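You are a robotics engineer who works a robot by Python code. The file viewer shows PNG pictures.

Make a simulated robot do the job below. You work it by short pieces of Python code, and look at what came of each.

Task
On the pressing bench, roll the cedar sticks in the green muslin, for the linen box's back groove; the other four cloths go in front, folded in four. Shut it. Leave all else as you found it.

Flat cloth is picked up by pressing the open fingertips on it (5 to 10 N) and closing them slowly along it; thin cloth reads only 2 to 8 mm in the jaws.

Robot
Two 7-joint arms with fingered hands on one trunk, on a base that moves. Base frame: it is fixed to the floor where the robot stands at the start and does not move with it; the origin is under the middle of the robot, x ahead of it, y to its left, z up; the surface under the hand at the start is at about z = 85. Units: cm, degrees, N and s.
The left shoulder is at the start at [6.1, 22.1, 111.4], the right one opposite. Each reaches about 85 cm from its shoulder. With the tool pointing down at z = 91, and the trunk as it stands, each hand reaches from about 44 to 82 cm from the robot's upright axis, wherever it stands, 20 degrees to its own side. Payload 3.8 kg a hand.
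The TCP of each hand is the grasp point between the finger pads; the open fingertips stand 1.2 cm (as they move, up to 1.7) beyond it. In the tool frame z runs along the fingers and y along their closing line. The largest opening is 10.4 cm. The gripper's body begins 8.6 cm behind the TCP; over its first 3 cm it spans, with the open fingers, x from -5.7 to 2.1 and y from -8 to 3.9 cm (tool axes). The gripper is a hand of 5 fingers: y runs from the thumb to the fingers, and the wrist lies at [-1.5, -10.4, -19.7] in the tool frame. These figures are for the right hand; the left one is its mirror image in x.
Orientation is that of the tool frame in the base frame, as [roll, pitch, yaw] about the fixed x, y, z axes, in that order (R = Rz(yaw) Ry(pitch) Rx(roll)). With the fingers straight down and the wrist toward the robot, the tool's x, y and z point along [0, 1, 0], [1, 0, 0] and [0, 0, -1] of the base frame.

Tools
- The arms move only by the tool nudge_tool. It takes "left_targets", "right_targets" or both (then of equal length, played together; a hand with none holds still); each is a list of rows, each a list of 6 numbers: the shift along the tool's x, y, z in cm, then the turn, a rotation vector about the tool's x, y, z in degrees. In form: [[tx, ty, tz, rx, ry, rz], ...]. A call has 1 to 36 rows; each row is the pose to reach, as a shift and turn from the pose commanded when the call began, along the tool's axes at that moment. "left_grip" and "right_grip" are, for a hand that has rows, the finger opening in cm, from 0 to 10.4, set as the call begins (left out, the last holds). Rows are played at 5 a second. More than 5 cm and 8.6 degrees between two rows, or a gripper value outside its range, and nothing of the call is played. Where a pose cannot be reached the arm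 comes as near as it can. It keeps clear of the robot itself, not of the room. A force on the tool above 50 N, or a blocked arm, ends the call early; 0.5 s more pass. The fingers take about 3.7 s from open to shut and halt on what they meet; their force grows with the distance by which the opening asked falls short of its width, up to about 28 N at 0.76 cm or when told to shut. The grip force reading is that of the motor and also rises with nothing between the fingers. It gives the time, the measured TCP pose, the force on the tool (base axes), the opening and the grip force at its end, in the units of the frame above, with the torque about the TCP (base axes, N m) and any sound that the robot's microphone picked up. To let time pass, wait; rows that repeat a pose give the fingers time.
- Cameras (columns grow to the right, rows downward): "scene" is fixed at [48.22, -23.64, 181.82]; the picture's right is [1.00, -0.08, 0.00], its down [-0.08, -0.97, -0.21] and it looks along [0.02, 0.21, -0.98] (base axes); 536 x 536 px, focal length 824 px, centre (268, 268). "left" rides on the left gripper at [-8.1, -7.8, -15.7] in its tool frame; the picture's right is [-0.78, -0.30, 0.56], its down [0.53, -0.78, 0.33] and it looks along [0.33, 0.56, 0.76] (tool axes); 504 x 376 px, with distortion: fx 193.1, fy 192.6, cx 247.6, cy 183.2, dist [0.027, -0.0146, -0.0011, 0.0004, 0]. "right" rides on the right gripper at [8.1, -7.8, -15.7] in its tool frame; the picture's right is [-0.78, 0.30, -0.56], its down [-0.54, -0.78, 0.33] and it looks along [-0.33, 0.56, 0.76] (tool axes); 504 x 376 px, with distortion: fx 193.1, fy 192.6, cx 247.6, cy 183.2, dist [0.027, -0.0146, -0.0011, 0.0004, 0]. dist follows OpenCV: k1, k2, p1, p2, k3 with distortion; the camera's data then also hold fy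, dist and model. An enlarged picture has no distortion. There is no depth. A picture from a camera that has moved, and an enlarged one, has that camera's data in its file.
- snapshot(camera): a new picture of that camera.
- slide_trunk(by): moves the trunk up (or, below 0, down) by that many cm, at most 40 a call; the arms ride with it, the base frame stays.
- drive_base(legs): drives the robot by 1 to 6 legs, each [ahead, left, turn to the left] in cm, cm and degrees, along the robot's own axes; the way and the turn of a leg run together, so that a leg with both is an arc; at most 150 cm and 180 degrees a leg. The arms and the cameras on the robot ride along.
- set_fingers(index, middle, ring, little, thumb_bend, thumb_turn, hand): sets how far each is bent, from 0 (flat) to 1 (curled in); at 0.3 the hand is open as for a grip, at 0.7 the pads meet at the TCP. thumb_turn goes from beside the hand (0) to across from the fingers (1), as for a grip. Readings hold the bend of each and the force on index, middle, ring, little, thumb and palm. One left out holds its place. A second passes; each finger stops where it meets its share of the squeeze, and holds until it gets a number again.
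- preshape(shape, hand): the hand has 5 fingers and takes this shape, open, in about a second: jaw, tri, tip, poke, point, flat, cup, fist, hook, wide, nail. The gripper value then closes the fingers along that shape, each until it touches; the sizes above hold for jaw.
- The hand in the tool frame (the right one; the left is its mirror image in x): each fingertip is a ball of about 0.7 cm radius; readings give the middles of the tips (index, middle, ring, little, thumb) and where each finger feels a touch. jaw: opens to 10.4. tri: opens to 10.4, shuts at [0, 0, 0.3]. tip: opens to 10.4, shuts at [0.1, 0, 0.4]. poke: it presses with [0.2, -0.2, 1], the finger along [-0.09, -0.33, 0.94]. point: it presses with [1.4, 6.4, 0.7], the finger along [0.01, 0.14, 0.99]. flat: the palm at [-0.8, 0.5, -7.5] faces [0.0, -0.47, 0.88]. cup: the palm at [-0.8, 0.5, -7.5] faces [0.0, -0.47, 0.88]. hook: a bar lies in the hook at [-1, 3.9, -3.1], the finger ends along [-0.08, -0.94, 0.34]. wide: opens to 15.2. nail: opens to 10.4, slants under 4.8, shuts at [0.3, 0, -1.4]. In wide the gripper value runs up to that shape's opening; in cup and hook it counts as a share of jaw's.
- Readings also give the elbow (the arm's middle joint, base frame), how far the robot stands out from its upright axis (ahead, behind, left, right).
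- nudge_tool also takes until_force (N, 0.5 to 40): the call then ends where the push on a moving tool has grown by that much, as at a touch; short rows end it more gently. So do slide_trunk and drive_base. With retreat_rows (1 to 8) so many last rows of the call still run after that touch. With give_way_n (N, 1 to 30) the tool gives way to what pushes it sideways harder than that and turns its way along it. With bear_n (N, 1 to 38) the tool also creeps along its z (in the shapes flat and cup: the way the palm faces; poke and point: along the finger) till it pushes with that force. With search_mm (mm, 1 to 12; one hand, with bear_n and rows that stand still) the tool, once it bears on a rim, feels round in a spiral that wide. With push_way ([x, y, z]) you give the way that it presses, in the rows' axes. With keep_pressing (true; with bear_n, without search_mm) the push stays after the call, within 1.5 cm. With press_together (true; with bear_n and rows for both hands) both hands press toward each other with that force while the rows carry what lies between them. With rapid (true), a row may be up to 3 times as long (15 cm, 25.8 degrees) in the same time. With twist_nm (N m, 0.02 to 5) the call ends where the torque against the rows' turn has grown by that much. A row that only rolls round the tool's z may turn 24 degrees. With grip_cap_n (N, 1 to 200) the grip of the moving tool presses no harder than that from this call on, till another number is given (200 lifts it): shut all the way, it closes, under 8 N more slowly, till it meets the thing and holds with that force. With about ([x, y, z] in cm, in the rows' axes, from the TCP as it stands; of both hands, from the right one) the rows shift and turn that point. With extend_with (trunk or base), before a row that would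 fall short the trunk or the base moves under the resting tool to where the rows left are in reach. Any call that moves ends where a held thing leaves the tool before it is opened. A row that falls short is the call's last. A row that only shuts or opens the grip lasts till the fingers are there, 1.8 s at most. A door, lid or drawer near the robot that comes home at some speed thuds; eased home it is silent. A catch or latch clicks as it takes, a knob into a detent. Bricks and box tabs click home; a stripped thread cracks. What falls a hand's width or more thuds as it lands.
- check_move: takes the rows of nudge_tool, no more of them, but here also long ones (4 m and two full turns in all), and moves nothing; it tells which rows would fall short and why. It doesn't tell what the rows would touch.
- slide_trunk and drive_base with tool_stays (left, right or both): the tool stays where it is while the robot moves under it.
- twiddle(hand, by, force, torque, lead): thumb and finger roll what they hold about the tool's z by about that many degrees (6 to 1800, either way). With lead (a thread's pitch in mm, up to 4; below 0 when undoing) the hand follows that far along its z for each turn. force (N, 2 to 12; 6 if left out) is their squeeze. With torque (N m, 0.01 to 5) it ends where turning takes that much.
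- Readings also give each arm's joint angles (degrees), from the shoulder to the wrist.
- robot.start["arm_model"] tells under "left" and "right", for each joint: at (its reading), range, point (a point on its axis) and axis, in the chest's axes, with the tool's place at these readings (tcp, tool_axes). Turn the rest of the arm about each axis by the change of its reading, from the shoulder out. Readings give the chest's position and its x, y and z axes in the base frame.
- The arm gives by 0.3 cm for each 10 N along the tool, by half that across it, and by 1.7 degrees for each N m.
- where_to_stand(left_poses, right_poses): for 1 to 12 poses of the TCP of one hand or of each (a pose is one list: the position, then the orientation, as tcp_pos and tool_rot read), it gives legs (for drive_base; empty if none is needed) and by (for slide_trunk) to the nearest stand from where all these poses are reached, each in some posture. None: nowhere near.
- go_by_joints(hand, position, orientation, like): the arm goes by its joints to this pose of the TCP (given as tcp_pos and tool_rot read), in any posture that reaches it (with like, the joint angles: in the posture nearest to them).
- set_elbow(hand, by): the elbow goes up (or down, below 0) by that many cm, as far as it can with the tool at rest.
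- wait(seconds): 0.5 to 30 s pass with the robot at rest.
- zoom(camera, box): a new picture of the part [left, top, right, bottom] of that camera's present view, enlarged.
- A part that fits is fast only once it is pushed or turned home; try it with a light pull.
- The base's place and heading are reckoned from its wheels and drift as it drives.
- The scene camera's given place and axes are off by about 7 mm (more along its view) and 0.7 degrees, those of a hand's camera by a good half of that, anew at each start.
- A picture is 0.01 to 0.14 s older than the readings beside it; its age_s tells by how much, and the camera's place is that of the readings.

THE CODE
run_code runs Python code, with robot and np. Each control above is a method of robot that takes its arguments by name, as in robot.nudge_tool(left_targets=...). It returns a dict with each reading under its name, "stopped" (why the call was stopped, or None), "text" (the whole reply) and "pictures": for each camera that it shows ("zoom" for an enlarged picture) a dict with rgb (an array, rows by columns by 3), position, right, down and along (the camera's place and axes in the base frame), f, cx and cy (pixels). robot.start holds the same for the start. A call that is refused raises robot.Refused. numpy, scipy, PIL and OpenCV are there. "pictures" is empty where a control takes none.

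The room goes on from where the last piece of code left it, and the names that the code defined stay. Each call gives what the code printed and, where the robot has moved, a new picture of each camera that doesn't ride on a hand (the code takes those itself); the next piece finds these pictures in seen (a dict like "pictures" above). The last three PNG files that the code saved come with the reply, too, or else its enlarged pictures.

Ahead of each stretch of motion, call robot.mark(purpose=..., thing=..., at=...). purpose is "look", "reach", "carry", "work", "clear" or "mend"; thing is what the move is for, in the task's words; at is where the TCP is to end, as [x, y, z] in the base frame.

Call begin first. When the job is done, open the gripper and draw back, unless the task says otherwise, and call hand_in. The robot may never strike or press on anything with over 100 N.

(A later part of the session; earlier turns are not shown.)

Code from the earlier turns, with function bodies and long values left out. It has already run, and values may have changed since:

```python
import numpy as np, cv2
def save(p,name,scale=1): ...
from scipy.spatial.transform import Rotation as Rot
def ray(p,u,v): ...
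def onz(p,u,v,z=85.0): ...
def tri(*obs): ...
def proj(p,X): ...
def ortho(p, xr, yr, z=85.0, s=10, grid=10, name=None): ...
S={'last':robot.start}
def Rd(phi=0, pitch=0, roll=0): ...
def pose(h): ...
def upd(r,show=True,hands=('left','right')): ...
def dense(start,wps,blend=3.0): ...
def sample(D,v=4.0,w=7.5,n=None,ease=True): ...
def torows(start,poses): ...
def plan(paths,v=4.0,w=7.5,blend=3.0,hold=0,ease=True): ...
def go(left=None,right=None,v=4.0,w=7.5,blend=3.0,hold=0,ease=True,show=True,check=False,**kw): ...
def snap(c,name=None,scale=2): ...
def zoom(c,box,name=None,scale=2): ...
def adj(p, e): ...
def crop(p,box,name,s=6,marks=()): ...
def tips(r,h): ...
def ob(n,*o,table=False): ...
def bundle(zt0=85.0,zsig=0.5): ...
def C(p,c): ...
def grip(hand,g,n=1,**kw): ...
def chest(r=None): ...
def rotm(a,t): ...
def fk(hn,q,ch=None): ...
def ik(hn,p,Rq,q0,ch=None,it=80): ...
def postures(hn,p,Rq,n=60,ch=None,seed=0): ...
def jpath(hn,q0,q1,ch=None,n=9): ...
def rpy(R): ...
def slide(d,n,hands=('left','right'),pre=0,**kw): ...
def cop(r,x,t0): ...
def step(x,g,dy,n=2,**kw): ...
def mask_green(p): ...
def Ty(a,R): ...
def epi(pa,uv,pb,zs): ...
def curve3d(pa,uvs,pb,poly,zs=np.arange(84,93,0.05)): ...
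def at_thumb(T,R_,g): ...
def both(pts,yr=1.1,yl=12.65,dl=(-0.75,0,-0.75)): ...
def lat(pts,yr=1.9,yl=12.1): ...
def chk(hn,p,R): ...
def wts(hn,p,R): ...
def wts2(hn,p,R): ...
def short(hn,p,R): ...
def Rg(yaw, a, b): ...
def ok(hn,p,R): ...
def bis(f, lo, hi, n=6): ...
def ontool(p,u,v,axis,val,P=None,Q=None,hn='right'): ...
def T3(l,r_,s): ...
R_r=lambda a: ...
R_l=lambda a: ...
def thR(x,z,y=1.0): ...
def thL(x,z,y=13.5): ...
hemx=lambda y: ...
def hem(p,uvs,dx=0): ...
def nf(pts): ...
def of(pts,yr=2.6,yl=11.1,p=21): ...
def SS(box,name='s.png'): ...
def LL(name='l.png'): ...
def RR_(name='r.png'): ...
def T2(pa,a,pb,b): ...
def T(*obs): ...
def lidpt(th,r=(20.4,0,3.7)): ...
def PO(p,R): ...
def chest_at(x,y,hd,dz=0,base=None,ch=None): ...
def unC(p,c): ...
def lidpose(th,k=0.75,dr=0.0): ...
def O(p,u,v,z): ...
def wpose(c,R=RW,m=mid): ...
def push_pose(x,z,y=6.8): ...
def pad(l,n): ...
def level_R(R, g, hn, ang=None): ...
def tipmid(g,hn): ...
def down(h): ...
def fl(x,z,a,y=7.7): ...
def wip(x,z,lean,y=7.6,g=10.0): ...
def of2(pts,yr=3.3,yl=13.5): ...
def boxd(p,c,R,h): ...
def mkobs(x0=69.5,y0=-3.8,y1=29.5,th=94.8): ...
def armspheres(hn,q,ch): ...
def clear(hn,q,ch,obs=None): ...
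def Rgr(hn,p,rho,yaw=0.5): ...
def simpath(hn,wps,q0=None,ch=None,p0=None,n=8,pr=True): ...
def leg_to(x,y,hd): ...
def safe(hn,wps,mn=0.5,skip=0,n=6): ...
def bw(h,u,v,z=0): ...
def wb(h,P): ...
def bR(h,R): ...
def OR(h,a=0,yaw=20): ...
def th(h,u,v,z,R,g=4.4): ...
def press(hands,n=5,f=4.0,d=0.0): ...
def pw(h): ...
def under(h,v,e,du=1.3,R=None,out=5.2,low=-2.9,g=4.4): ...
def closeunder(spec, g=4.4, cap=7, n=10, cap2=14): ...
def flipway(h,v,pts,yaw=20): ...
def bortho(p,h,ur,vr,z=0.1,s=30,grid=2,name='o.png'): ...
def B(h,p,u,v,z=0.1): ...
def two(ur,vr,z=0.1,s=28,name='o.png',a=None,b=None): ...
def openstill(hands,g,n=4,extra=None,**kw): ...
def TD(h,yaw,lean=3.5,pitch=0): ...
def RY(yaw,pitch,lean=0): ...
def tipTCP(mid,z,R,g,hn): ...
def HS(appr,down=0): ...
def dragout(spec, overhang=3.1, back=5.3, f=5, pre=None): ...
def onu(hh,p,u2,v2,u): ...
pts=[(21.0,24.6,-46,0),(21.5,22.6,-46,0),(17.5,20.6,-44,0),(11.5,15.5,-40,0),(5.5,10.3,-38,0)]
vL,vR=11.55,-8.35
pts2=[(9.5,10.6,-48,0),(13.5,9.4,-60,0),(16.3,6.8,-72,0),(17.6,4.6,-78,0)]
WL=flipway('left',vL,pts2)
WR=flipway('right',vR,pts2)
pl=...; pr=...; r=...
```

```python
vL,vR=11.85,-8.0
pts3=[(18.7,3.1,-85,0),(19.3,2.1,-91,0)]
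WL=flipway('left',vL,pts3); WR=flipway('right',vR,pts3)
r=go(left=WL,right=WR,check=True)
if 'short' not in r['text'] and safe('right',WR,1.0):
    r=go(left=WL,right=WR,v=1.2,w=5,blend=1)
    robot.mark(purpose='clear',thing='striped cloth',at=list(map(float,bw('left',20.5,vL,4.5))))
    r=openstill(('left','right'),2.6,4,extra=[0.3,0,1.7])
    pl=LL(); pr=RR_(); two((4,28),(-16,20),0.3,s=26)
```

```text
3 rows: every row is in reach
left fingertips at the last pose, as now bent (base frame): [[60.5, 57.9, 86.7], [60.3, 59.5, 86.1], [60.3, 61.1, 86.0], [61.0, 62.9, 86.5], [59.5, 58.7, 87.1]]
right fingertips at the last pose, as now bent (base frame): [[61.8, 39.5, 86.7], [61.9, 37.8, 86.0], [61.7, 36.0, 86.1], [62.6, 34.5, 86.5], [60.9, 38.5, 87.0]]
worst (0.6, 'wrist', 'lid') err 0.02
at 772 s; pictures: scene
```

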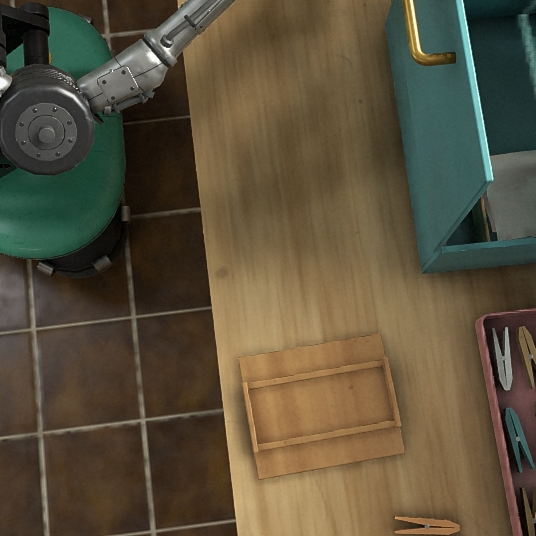

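```python
for a,yw in [(-86,20),(-84,20),(-88,14),(-90,12),(-86,14)]:
    W=[(bw('right',19.3,vR,2.1),OR('right',a,yw))]
    W.append((W[0][0]+W[0][1].apply([0,1.3,0])+[0.3,0,1.7],W[0][1]))
    print(a,yw,end=' '); safe('right',W,1.0)
```

```text
-86 20 worst (0.8, 'wrist', 'lid') err 0.03
-84 20 worst (1.4, 'wrist', 'lid') err 0.02
-88 14 worst (0.4, 'wrist', 'lid') err 0.0
-90 12 worst (0.2, 'wrist', 'lid') err 0.0
-86 14 worst (1.0, 'wrist', 'lid') err 0.03
at 772 s; pictures: none, as the robot has not moved
```

```python
WL=flipway('left',vL,[(18.7,3.1,-83,0),(19.3,2.1,-87,0)]); WR=flipway('right',vR,[(18.7,3.1,-81,0),(19.3,2.1,-84,0)])
r=go(left=WL,right=WR,check=True)
if 'short' not in r['text'] and safe('right',WR,1.0):
    robot.mark(purpose='work',thing='striped cloth (first fold)',at=list(map(float,WL[-1][0])))
    r=go(left=WL,right=WR,v=1.2,w=5,blend=1)
    robot.mark(purpose='clear',thing='striped cloth',at=list(map(float,bw('left',20.5,vL,4.5))))
    r=openstill(('left','right'),2.6,4,extra=[0.3,0,1.7])
    pl=LL(); pr=RR_(); two((4,28),(-16,20),0.3,s=26)
```

```text
3 rows: every row is in reach
left fingertips at the last pose, as now bent (base frame): [[60.6, 57.9, 86.7], [60.4, 59.5, 86.1], [60.4, 61.1, 86.0], [61.1, 62.9, 86.5], [59.5, 58.7, 87.0]]
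right fingertips at the last pose, as now bent (base frame): [[61.8, 39.5, 86.7], [62.0, 37.8, 86.1], [61.8, 36.1, 86.1], [62.6, 34.5, 86.6], [60.9, 38.5, 86.9]]
worst (3.0, 'wrist', 'lid') err 0.01
t 773.5 stopped: None
  left [60.43 58.53 87.01] [-154.5   19.7   91. ] F [ 0.3 -1.5  0.2] gap 0.0 gf 10.8 ff [0.0, 0.0, 0.0, 0.1, 0.0, 0.0]
  right [61.67 38.68 87.04] [-157.3  -20.1   94.2] F [0.6 1.5 2.3] gap 0.0 gf 10.1 ff [0.0, 0.1, 0.1, 0.1, 0.0, 0.0]
  >> left joints allow a turn about the tool's z of: [50.0, -70.0]
  >> right joints allow a turn about the tool's z of: [70.0, -60.0]
t 774.7 stopped: None
  left [61.98 58.37 88.17] [-154.6   19.8   90.9] F [ 0.3 -0.4 -0.2] gap 2.72 gf 0.1 ff [0.1, 0.0, 0.1, 0.0, 0.0, 0.0]
  right [63.17 38.95 88.25] [-157.3  -20.1   94.2] F [0.  0.5 0.5] gap 2.52 gf 0.0 ff [0.0, 0.0, 0.1, 0.0, 0.0, 0.0]
  >> left joints allow a turn about the tool's z of: [50.0, -70.0]
  >> right joints allow a turn about the tool's z of: [60.0, -50.0]
at 775 s; pictures: scene, l.png, r.png, o.png
```

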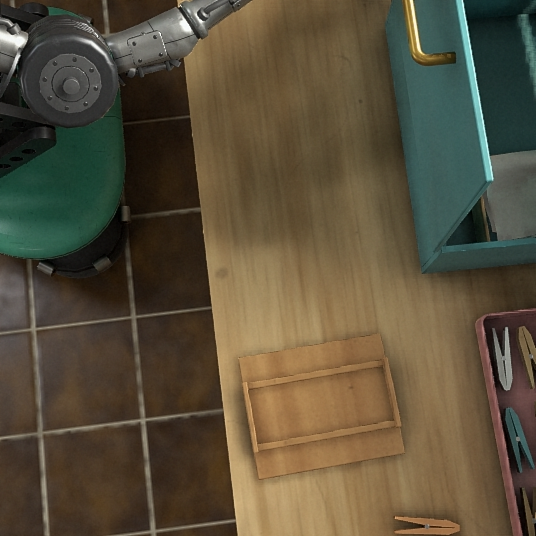

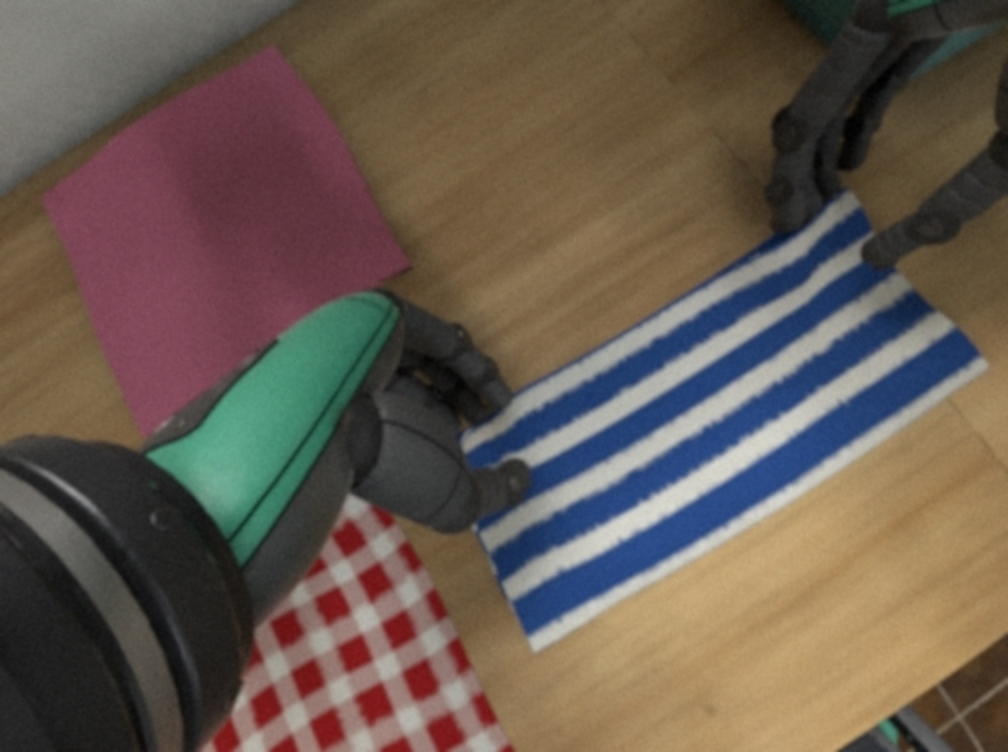

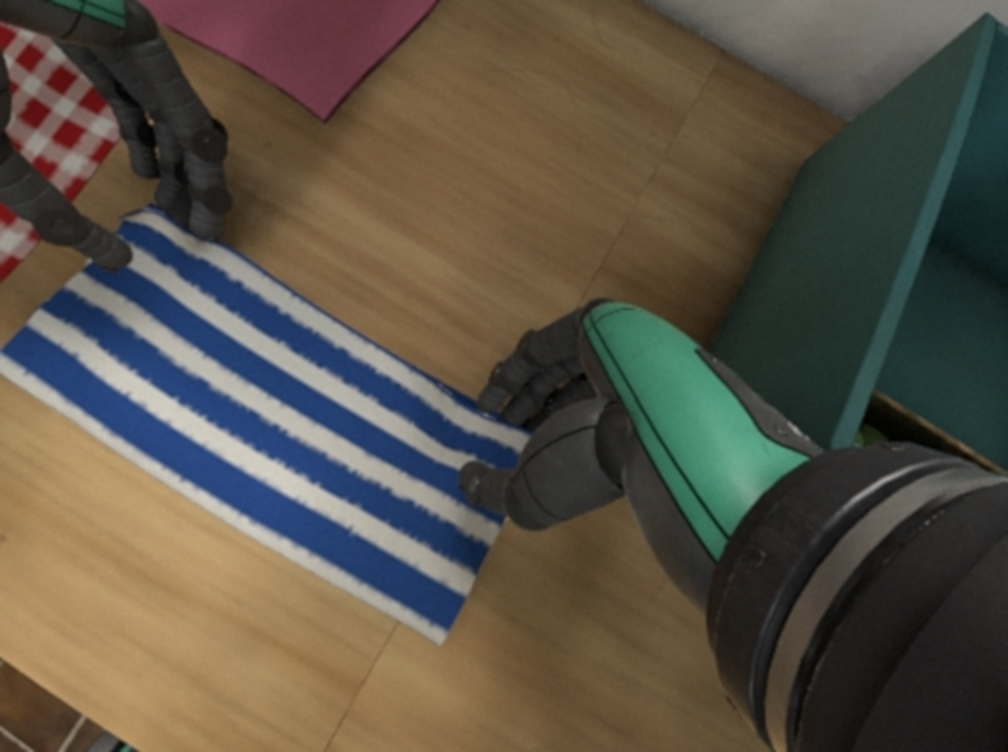

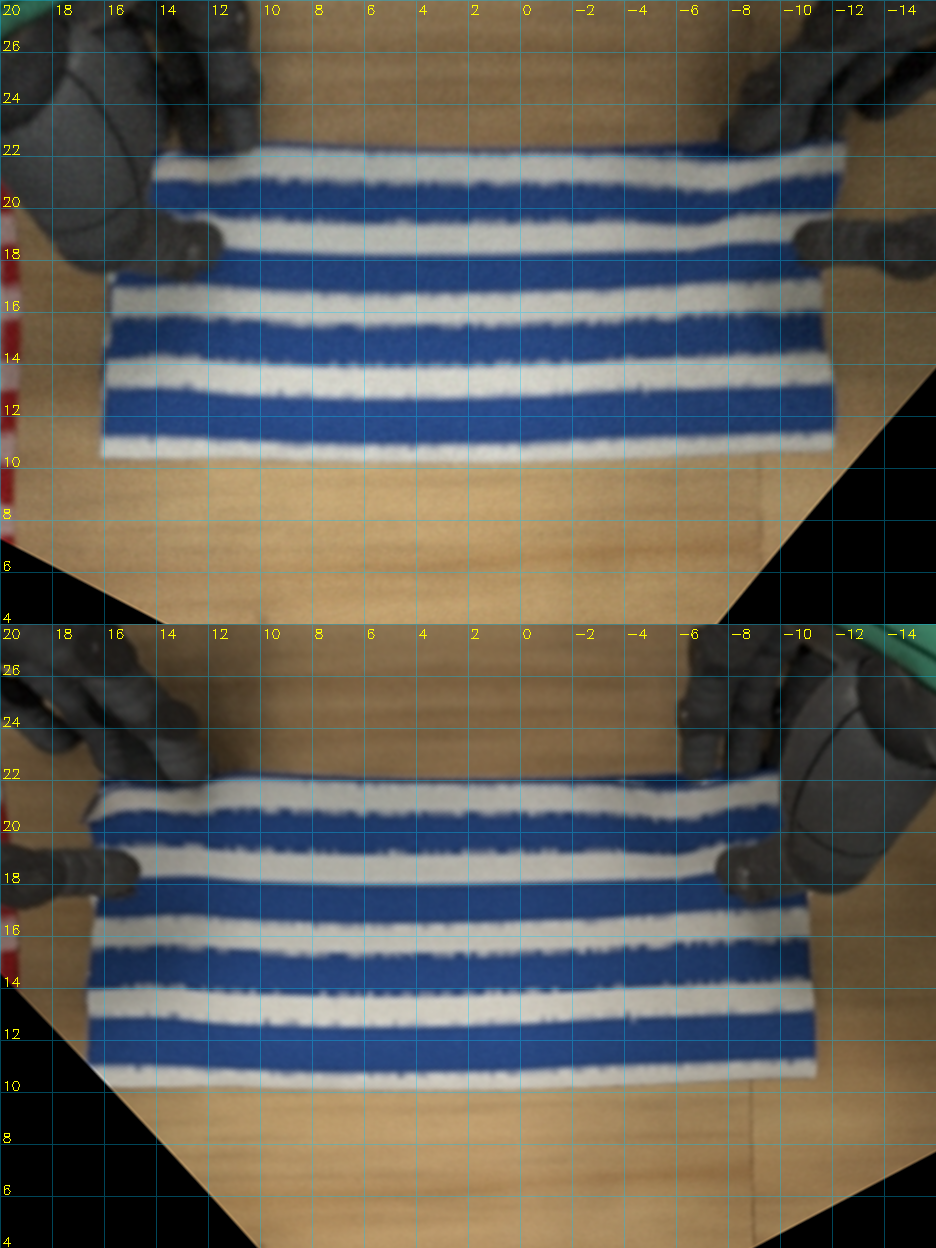

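```python
h='left'
PL_,RL_=pose('left'); PR_,RR0=pose('right')
cu,cv=16.3,2.6
WL=[(PL_+[0.6,0,3.0],RL_),(bw(h,18,8,8),TD(h,-40,3.5,-5)),(bw(h,cu,cv,5),TD(h,-82,3.5,2.2)),(bw(h,cu,cv,2.4),TD(h,-82,3.5,2.2))]
WR=[(PR_+[0.3,0,3.0],OR('right',-80)),(bw('right',15,-13,10),OR('right',-55,30)),(bw('right',8,-22,13),bR('right',Rd(55,25)))]
r=go(left=WL,right=WR,check=True)
print(safe('left',WL,0.8),safe('right',WR,0.8))
simpath('left',WL)
```

```text
14 rows: every row is in reach
left fingertips at the last pose, as now bent (base frame): [[57.5, 47.2, 86.9], [59.2, 47.5, 86.8], [60.8, 47.7, 87.0], [62.5, 47.8, 88.3], [57.4, 51.3, 86.8]]
right fingertips at the last pose, as now bent (base frame): [[51.5, 26.4, 98.4], [52.9, 25.4, 98.4], [54.2, 24.5, 98.8], [55.3, 23.3, 100.0], [49.9, 22.9, 96.8]]
worst (9.3, 'flange', 'bench') err 0.0
worst (1.5, 'wrist', 'lid') err 0.0
True True
[62.6 58.4 91.2] [ 66.  22. -45.  60.  63. -83.  24.] 0.0 [ 30.  77. 107.] (13.8, 'flange', 'bench')
[59.3 54.7 92.8] [ 61.  29. -49.  86.  60. -75.   2.] 0.0 [ 28.  80. 105.] (15.6, 'flange', 'bench')
[57.8 49.2 89.8] [ 62.  20. -49.  69.  81. -76. -48.] 0.0 [ 29.  76. 105.] (11.9, 'flange', 'bench')
[57.8 49.2 87.2] [ 60.  19. -50.  67.  81. -74. -51.] 0.0 [ 29.  75. 104.] (9.3, 'flange', 'bench')
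at 775 s; pictures: scene
```

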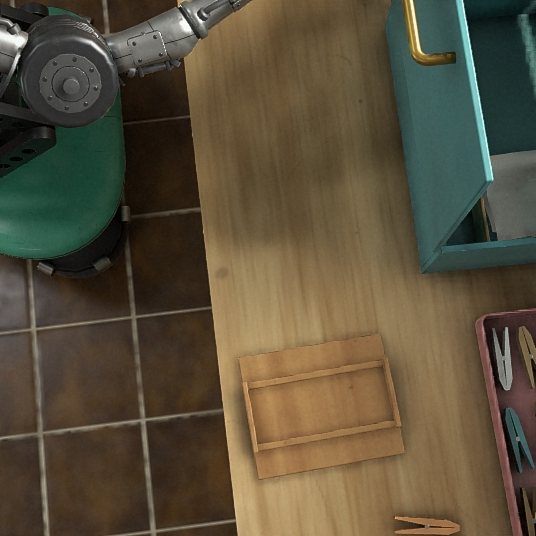

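```python
robot.mark(purpose='reach',thing='striped cloth (to turn it)',at=list(map(float,WL[-1][0])))
r=go(left=WL,right=WR,v=3.5,w=7.5,blend=2.5,left_grip=10.2,right_grip=4.4)
pr=RR_(); pl=LL(); two((4,28),(-16,20),0.3,s=26)
print(wb('left',tips(r,'left')))
```

```text
t 778.1 stopped: None
  left [57.81 49.27 87.19] [177.7   3.7  10.1] F [ 0.4 -0.6  0.3] gap 9.8 gf 0.0 ff [0.0, 0.1, 0.0, 0.0, 0.1, 0.0]
  right [50.92 24.36 97.97] [155.    0.2 147.1] F [0.1 0.3 0.4] gap 4.26 gf 0.0 ff [0.1, 0.0, 0.0, 0.0, 0.1, 0.0]
  >> left joints allow a turn about the tool's z of: [40.0, -180.0]
  >> right joints allow a turn about the tool's z of: [20.0, -160.0]
[[16.43 -3.19  2.38]
 [18.22 -2.96  2.18]
 [19.77 -2.63  2.47]
 [21.5  -2.19  4.2 ]
 [15.55  8.35  1.94]]
at 778 s; pictures: scene, r.png, l.png, o.png
```

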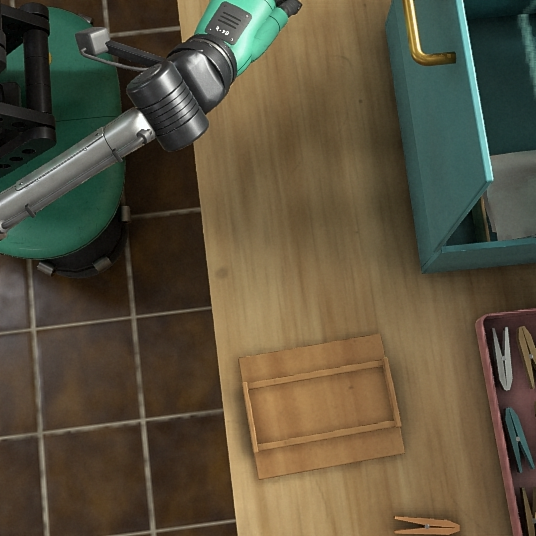

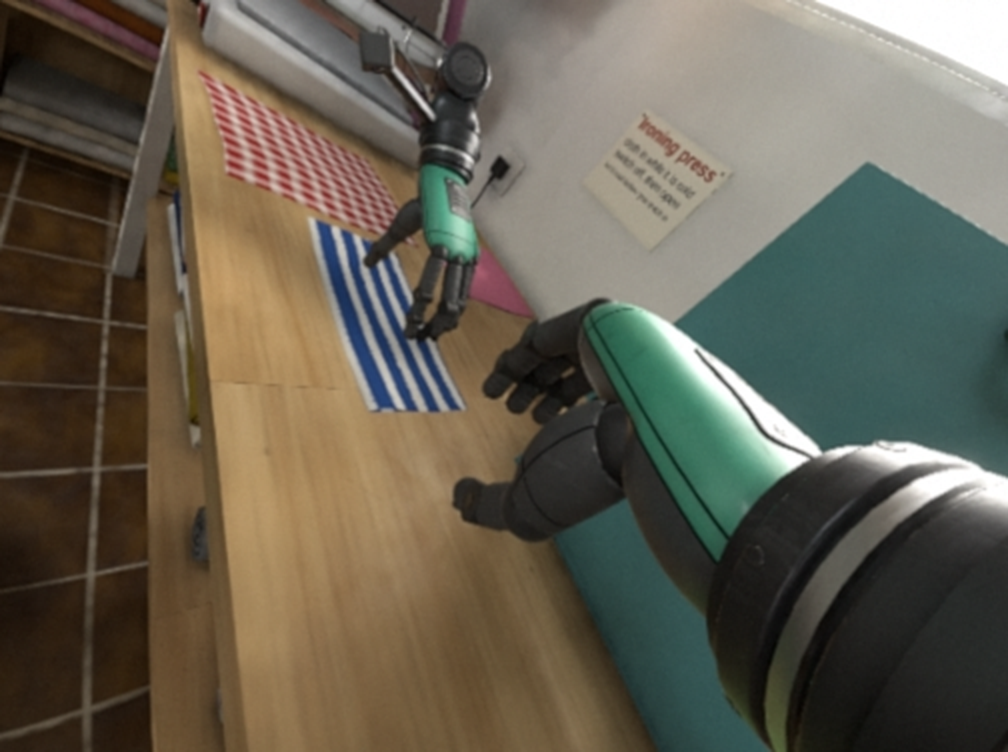

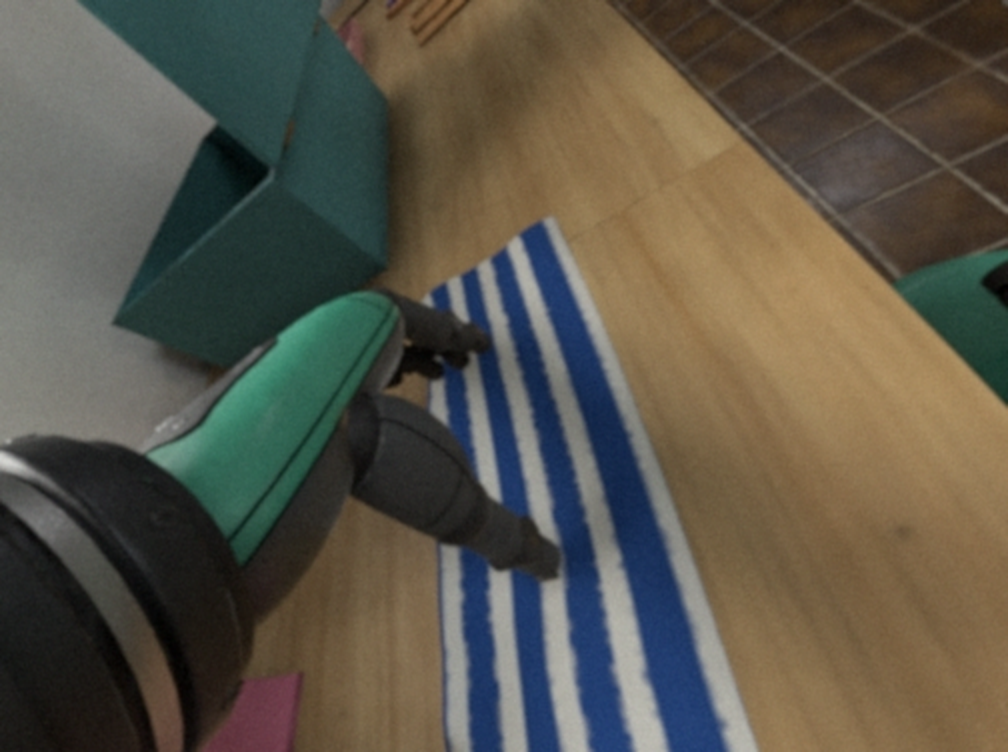

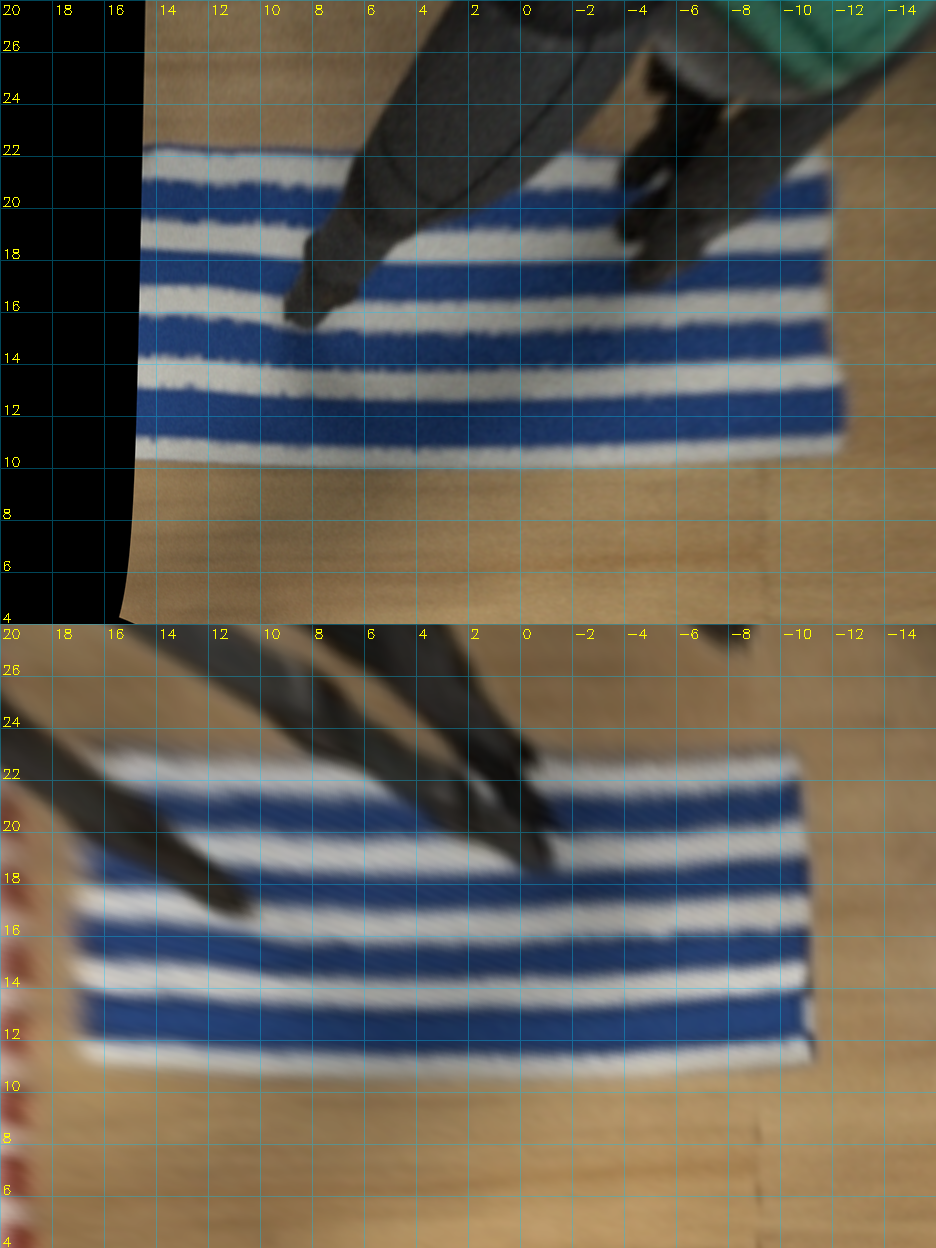

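```python
robot.mark(purpose='work',thing='striped cloth (turn a quarter turn)',at=list(map(float,bw(h,11.5,4.0,1.2))))
r=go(left=[(bw(h,cu,cv,1.45),TD(h,-82,3.5,2.2))],v=1.0,left_grip=10.2)
r=press(('left',),5,6.0)
print(wb('left',tips(r,'left')), r.get('left_touch'))
P,Q=pose(h); z0=wb(h,P)[2]
n=14
rows=[(bw(h,cu+(11.6-cu)*max(0,(i/n-0.2)/0.8),cv+(4.0-cv)*max(0,(i/n-0.4)/0.6),z0),Rot.from_euler('z',86*i/n,degrees=True)*Q) for i in range(1,n+1)]
r=robot.check_move(left_targets=torows((P,Q),rows)); print(r['text'])
```

```text
t 778.8 stopped: None
  left [57.71 49.17 86.27] [177.8   3.8  10.2] F [ 0.4 -0.4  0.2] gap 9.8 gf 0.0 ff [0.0, 0.1, 0.0, 0.0, 0.1, 0.0]
  >> left joints allow a turn about the tool's z of: [40.0, -180.0]
t 780.3 stopped: None
  left [57.77 49.19 85.99] [178.1   3.6  10.3] F [-0.3 -1.1  6.5] gap 9.69 gf 0.0 ff [0.1, 0.0, 0.1, 0.0, 0.0, 0.1]
  >> left joints allow a turn about the tool's z of: [40.0, -180.0]
[[16.41 -3.27  1.14]
 [18.19 -3.03  0.94]
 [19.74 -2.69  1.23]
 [21.47 -2.26  2.97]
 [15.42  8.43  0.89]] None
every row is in reach
left fingertips at the last pose, as now bent (base frame): [[58.9, 50.4, 85.7], [58.7, 52.2, 85.5], [58.5, 53.8, 85.8], [58.0, 55.5, 87.5], [47.1, 49.8, 85.4]]
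at 780 s; pictures: scene
```

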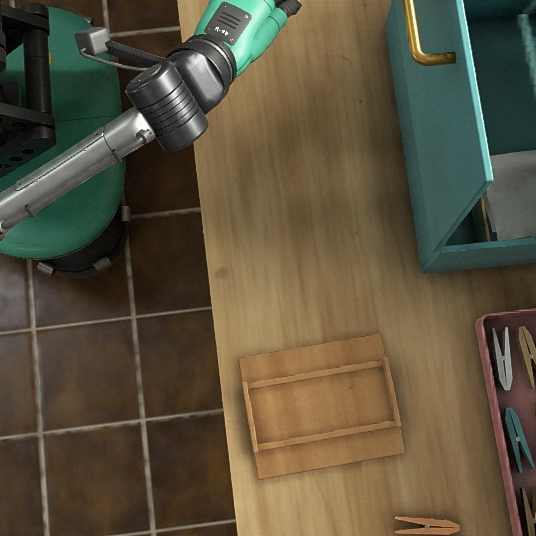

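```python
print(S['last']['left_wrist_torque'])
r=upd(robot.nudge_tool(left_targets=torows((P,Q),rows),bear_n=6,push_way=down(h)),True,('left',))
print(wb('left',tips(r,'left')),r['left_wrist_torque'])
pr=RR_(); pl=LL(); two((-6,28),(-10,20),0.3,s=20)
```

```text
[0.34, 0.06, 0.0]
t 783.5 stopped: None
  left [53.14 50.5  86.13] [178.    4.   96.1] F [0.8 1.1 5.8] gap 9.3 gf 0.2 ff [0.1, 0.1, 0.0, 0.0, 0.0, 0.0]
  >> left joints allow a turn about the tool's z of: [220.0, -60.0]
[[17.47  3.8   1.29]
 [17.42  5.55  1.08]
 [17.2   7.12  1.36]
 [16.9   8.89  3.09]
 [ 6.32  3.66  0.92]] [-0.01, 0.32, -0.05]
at 785 s; pictures: scene, r.png, l.png, o.png
```

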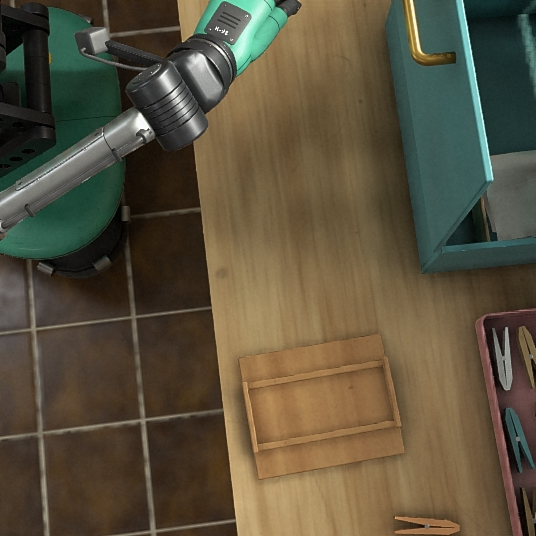

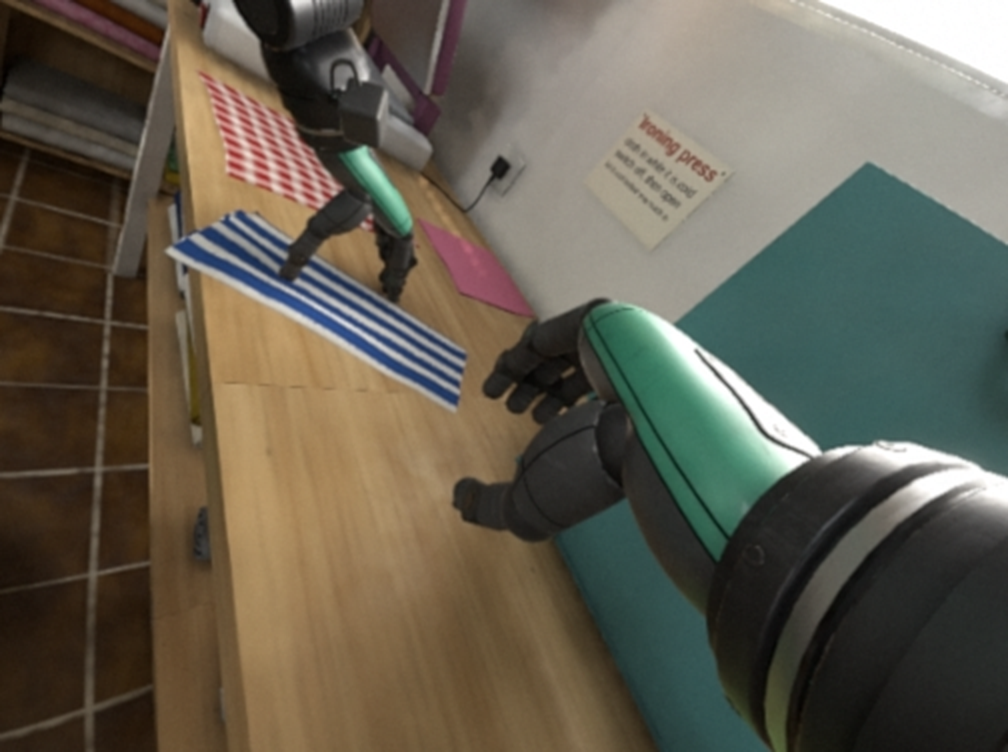

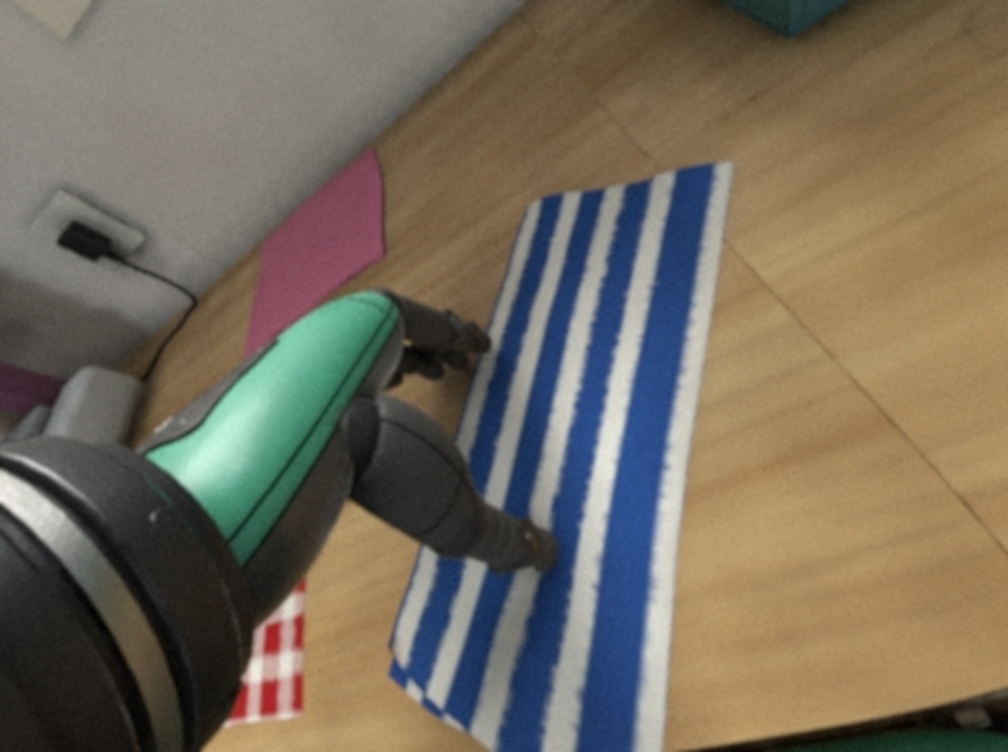

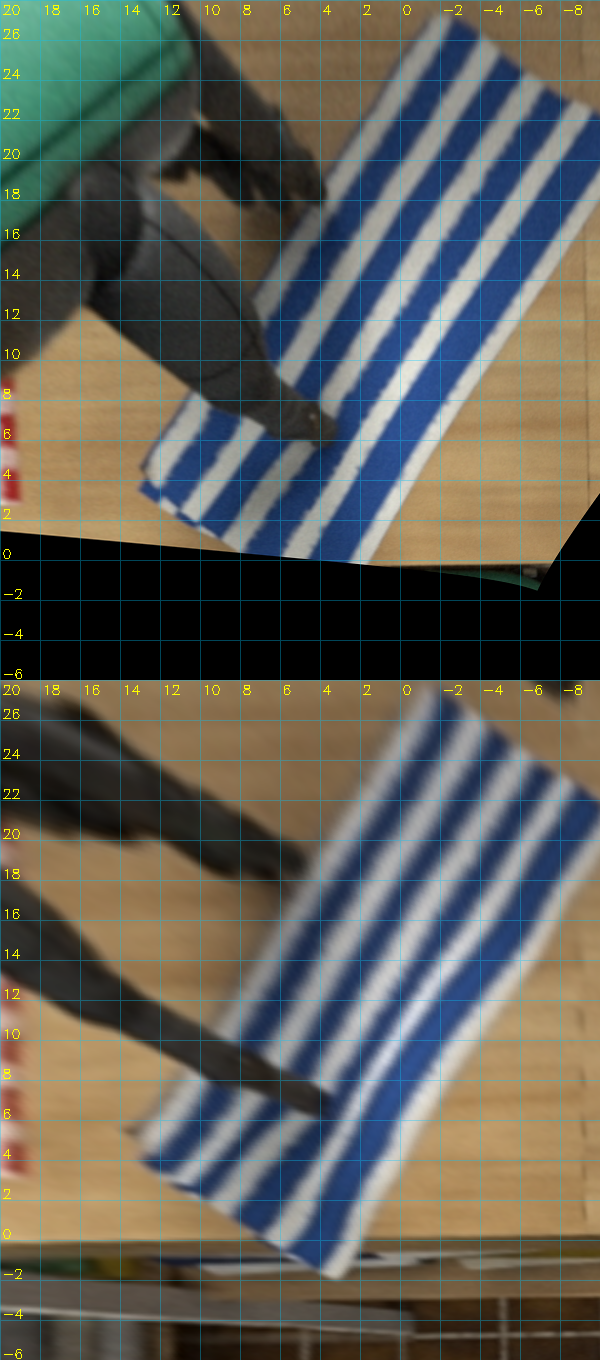

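```python
P,Q=pose(h)
R1=TD(h,-37,3.5,0.6)
W=[(P+[0,0,1.4],Q),(bw(h,12.6,0.6,2.6),R1),(bw(h,12.6,0.6,1.4),R1)]
robot.mark(purpose='mend',thing='striped cloth (finish the turn)',at=list(map(float,bw(h,10.6,4.0,1.2))))
r=go(left=W,v=2.0,w=7,blend=0.8)
r=press(('left',),4,7.0)
print(wb('left',tips(r,'left')),r['left_wrist_torque'],r['left_contact_force'])
P,Q=pose(h); F=np.array(r['left_contact_force']); M=np.array(r['left_wrist_torque']); print('cop (tool)',Q.inv().apply(np.array([-M[1],M[0],0])/F[2]*100))
```

```text
t 787.3 stopped: None
  left [54.07 47.06 86.06] [179.2   3.2  55.2] F [ 0.1 -0.1  3.3] gap 9.74 gf 0.1 ff [0.0, 0.0, 0.1, 0.0, 0.0, 0.0]
  >> left joints allow a turn about the tool's z of: [110.0, -90.0]
t 788.4 stopped: None
  left [54.08 47.07 86.04] [178.9   3.2  55.2] F [0.8 0.  6.8] gap 9.8 gf 0.0 ff [0.1, 0.1, 0.0, 0.0, 0.1, 0.0]
  >> left joints allow a turn about the tool's z of: [110.0, -100.0]
[[16.7  -3.38  1.1 ]
 [17.75 -2.07  0.92]
 [18.68 -0.7   1.22]
 [19.61  0.8   2.97]
 [ 7.85  4.13  0.92]] [0.03, -0.02, 0.07] [0.8, 0.0, 6.8]
cop (tool) [ 0.53 -0.01 -0.03]
at 788 s; pictures: scene
```

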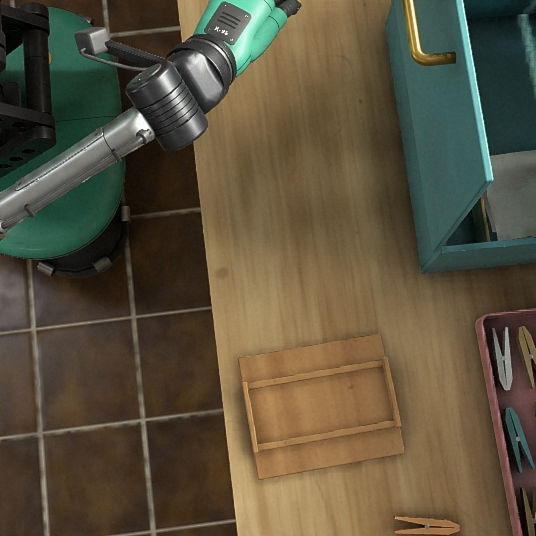

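```python
P,Q=pose(h); b0=wb(h,P); n=7
rows=[(bw(h,b0[0]+(10.5-b0[0])*i/n,b0[1]+(4.0-b0[1])*i/n,b0[2]),Rot.from_euler('z',31.4*i/n,degrees=True)*Q) for i in range(1,n+1)]
r=upd(robot.nudge_tool(left_targets=torows((P,Q),rows),bear_n=7,push_way=down(h)),True,('left',))
print(wb('left',tips(r,'left')),r['left_wrist_torque'])
pr=RR_(); pl=LL(); two((-6,28),(-10,20),0.3,s=20)
```

```text
t 790.3 stopped: None
  left [51.97 50.26 86.04] [179.    3.3  86.3] F [ 1.3 -1.2  8.8] gap 9.35 gf 0.1 ff [0.0, 0.0, 0.0, 0.0, 0.1, 0.0]
  >> left joints allow a turn about the tool's z of: [210.0, -60.0]
[[16.16  2.62  1.09]
 [16.39  4.28  0.91]
 [16.47  5.94  1.21]
 [16.5   7.71  2.95]
 [ 5.19  4.23  1.  ]] [0.06, 0.02, -0.07]
at 791 s; pictures: scene, r.png, l.png, o.png
```

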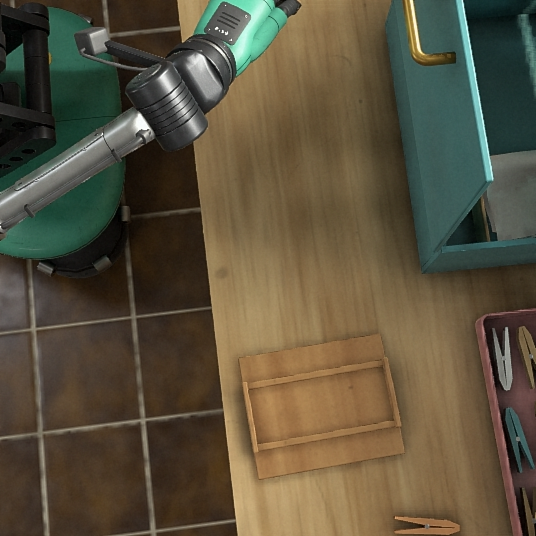

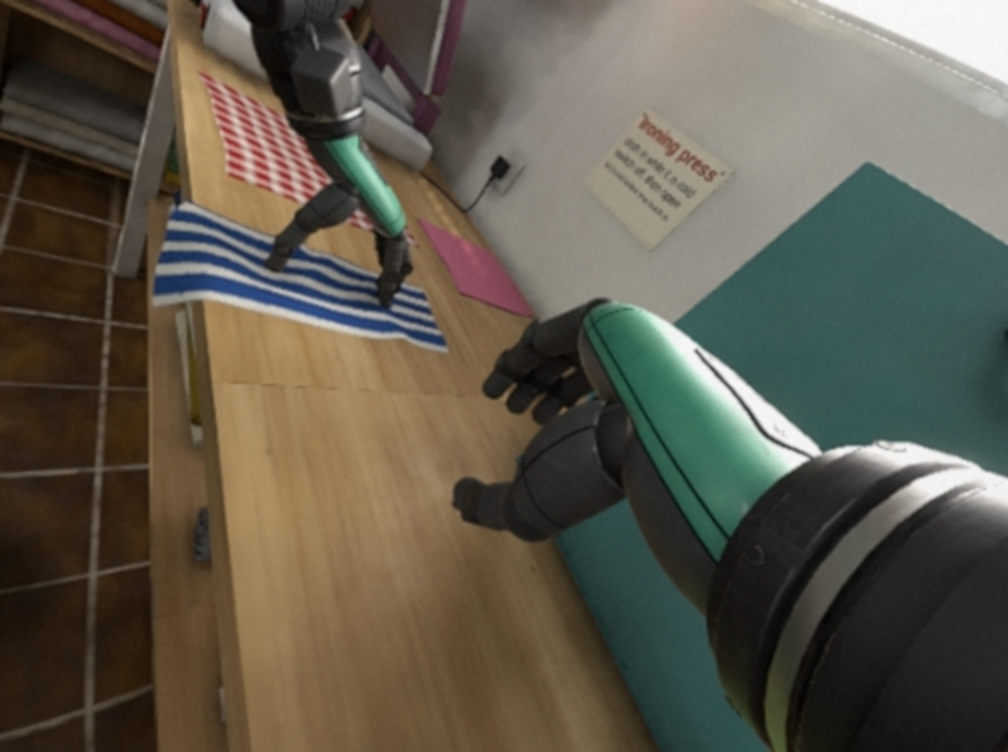

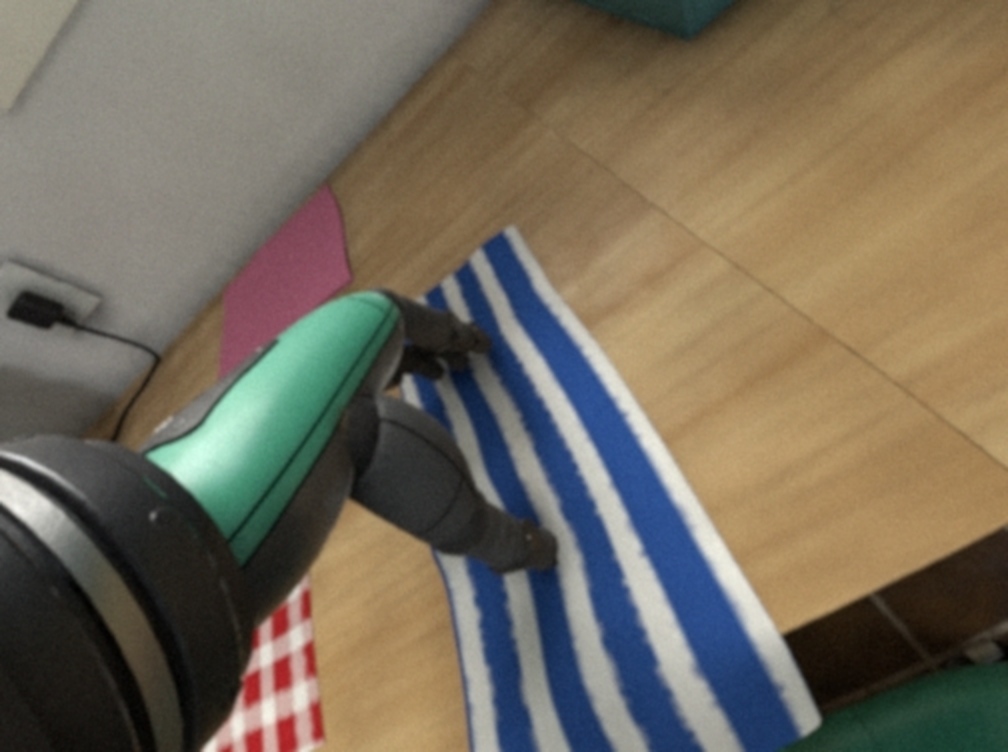

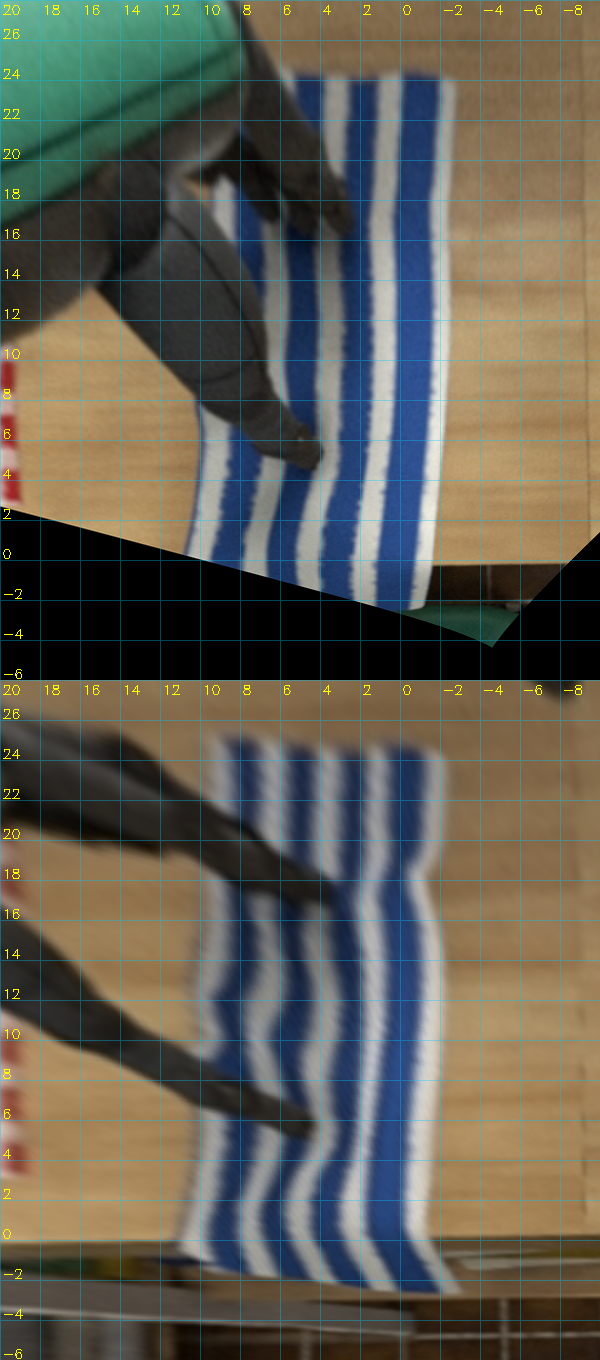

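```python
zr=C(zoom('right',[55,80,175,170],'r.png'),'right')
zl=C(zoom('left',[210,230,430,376],'l.png'),'left')
```

```text
at 794 s; pictures: r.png, l.png
```

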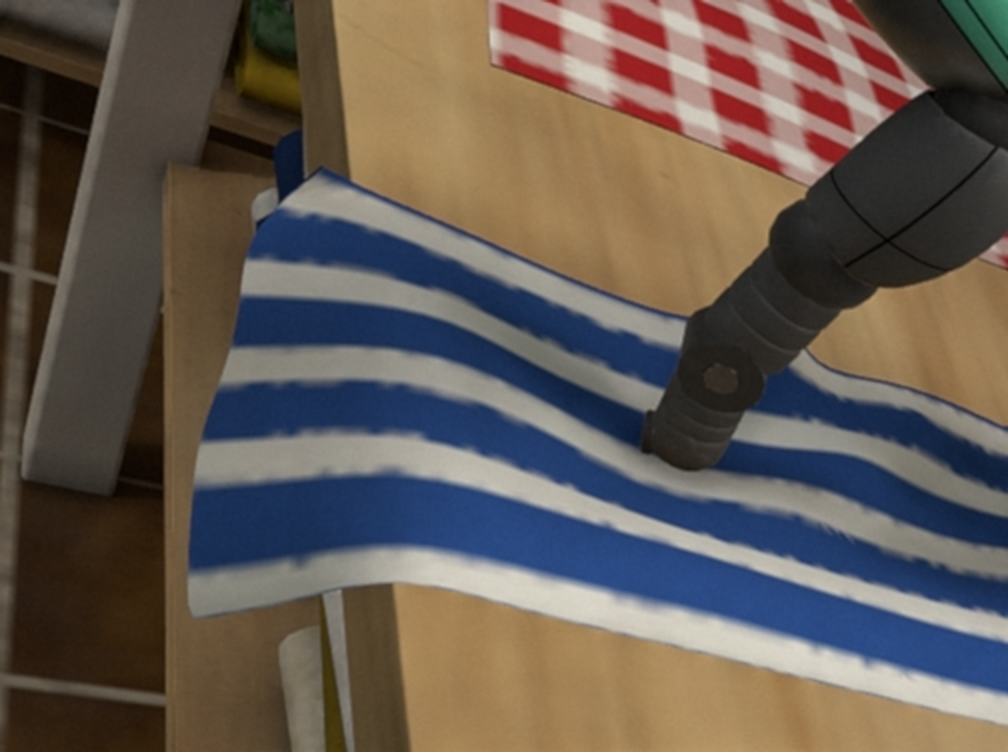

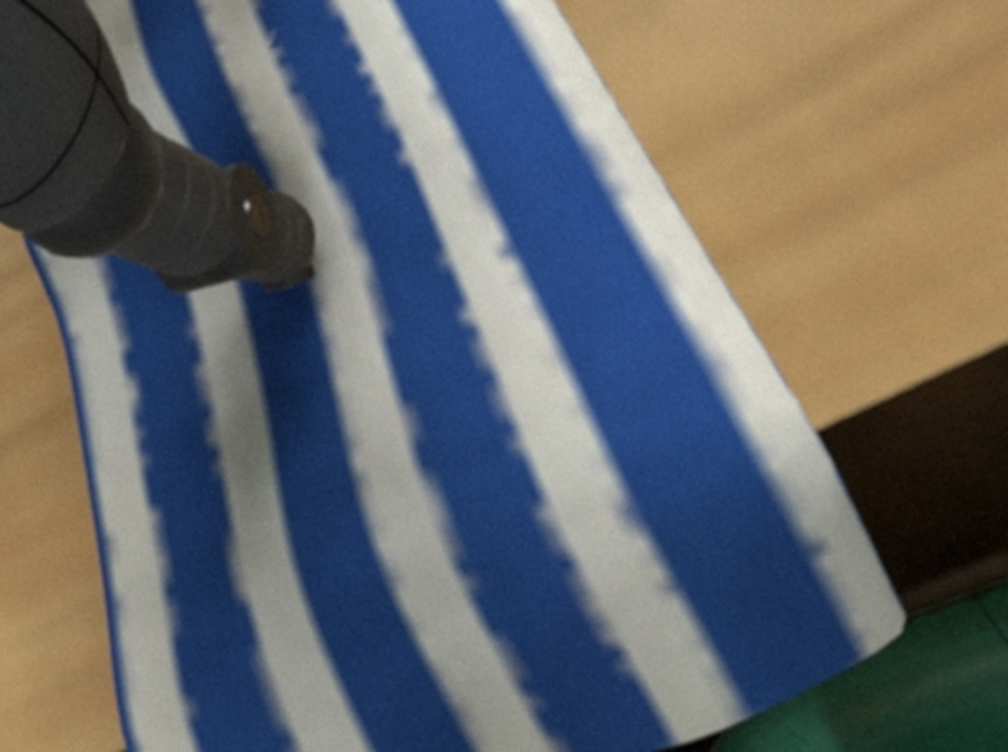

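```python
X,e=T((zr,193,615),(zl,903,630)); print(wb('left',X),e)
X,e=T((zr,188,572),(zl,862,657)); print(wb('left',X),e)
X,e=T((zr,192,490),(zl,752,714)); print(wb('left',X),e)
print(B('right',zr,395,584,0),B('right',zr,350,180,0),B('right',zr,322,170,0.0),B('left',zl,820,432,0),B('left',zl,125,750,0))
for vv in [5,4.5,4]:
  o,d=ray(zr,222/2,365/2); 
  t=(bw('right',0,vv)[1]-o[1])/d[1]; print(wb('right',o+d*t))
```

```text
[-2.17 -1.19 -1.22] [0.51, 0.51]
[-2.24 -0.54 -0.87] [0.45, 0.45]
[-2.26  1.05 -0.35] [0.44, 0.44]
[ 0.38 -1.17  0.  ] [ 0.15 11.65  0.  ] [-0.34 11.66  0.  ] [-0.33 -1.66  0.  ] [-0.48 11.09  0.  ]
[-1.89  5.07 -0.86]
[-1.96  4.58 -0.48]
[-2.03  4.08 -0.11]
at 794 s; pictures: none, as the robot has not moved
```

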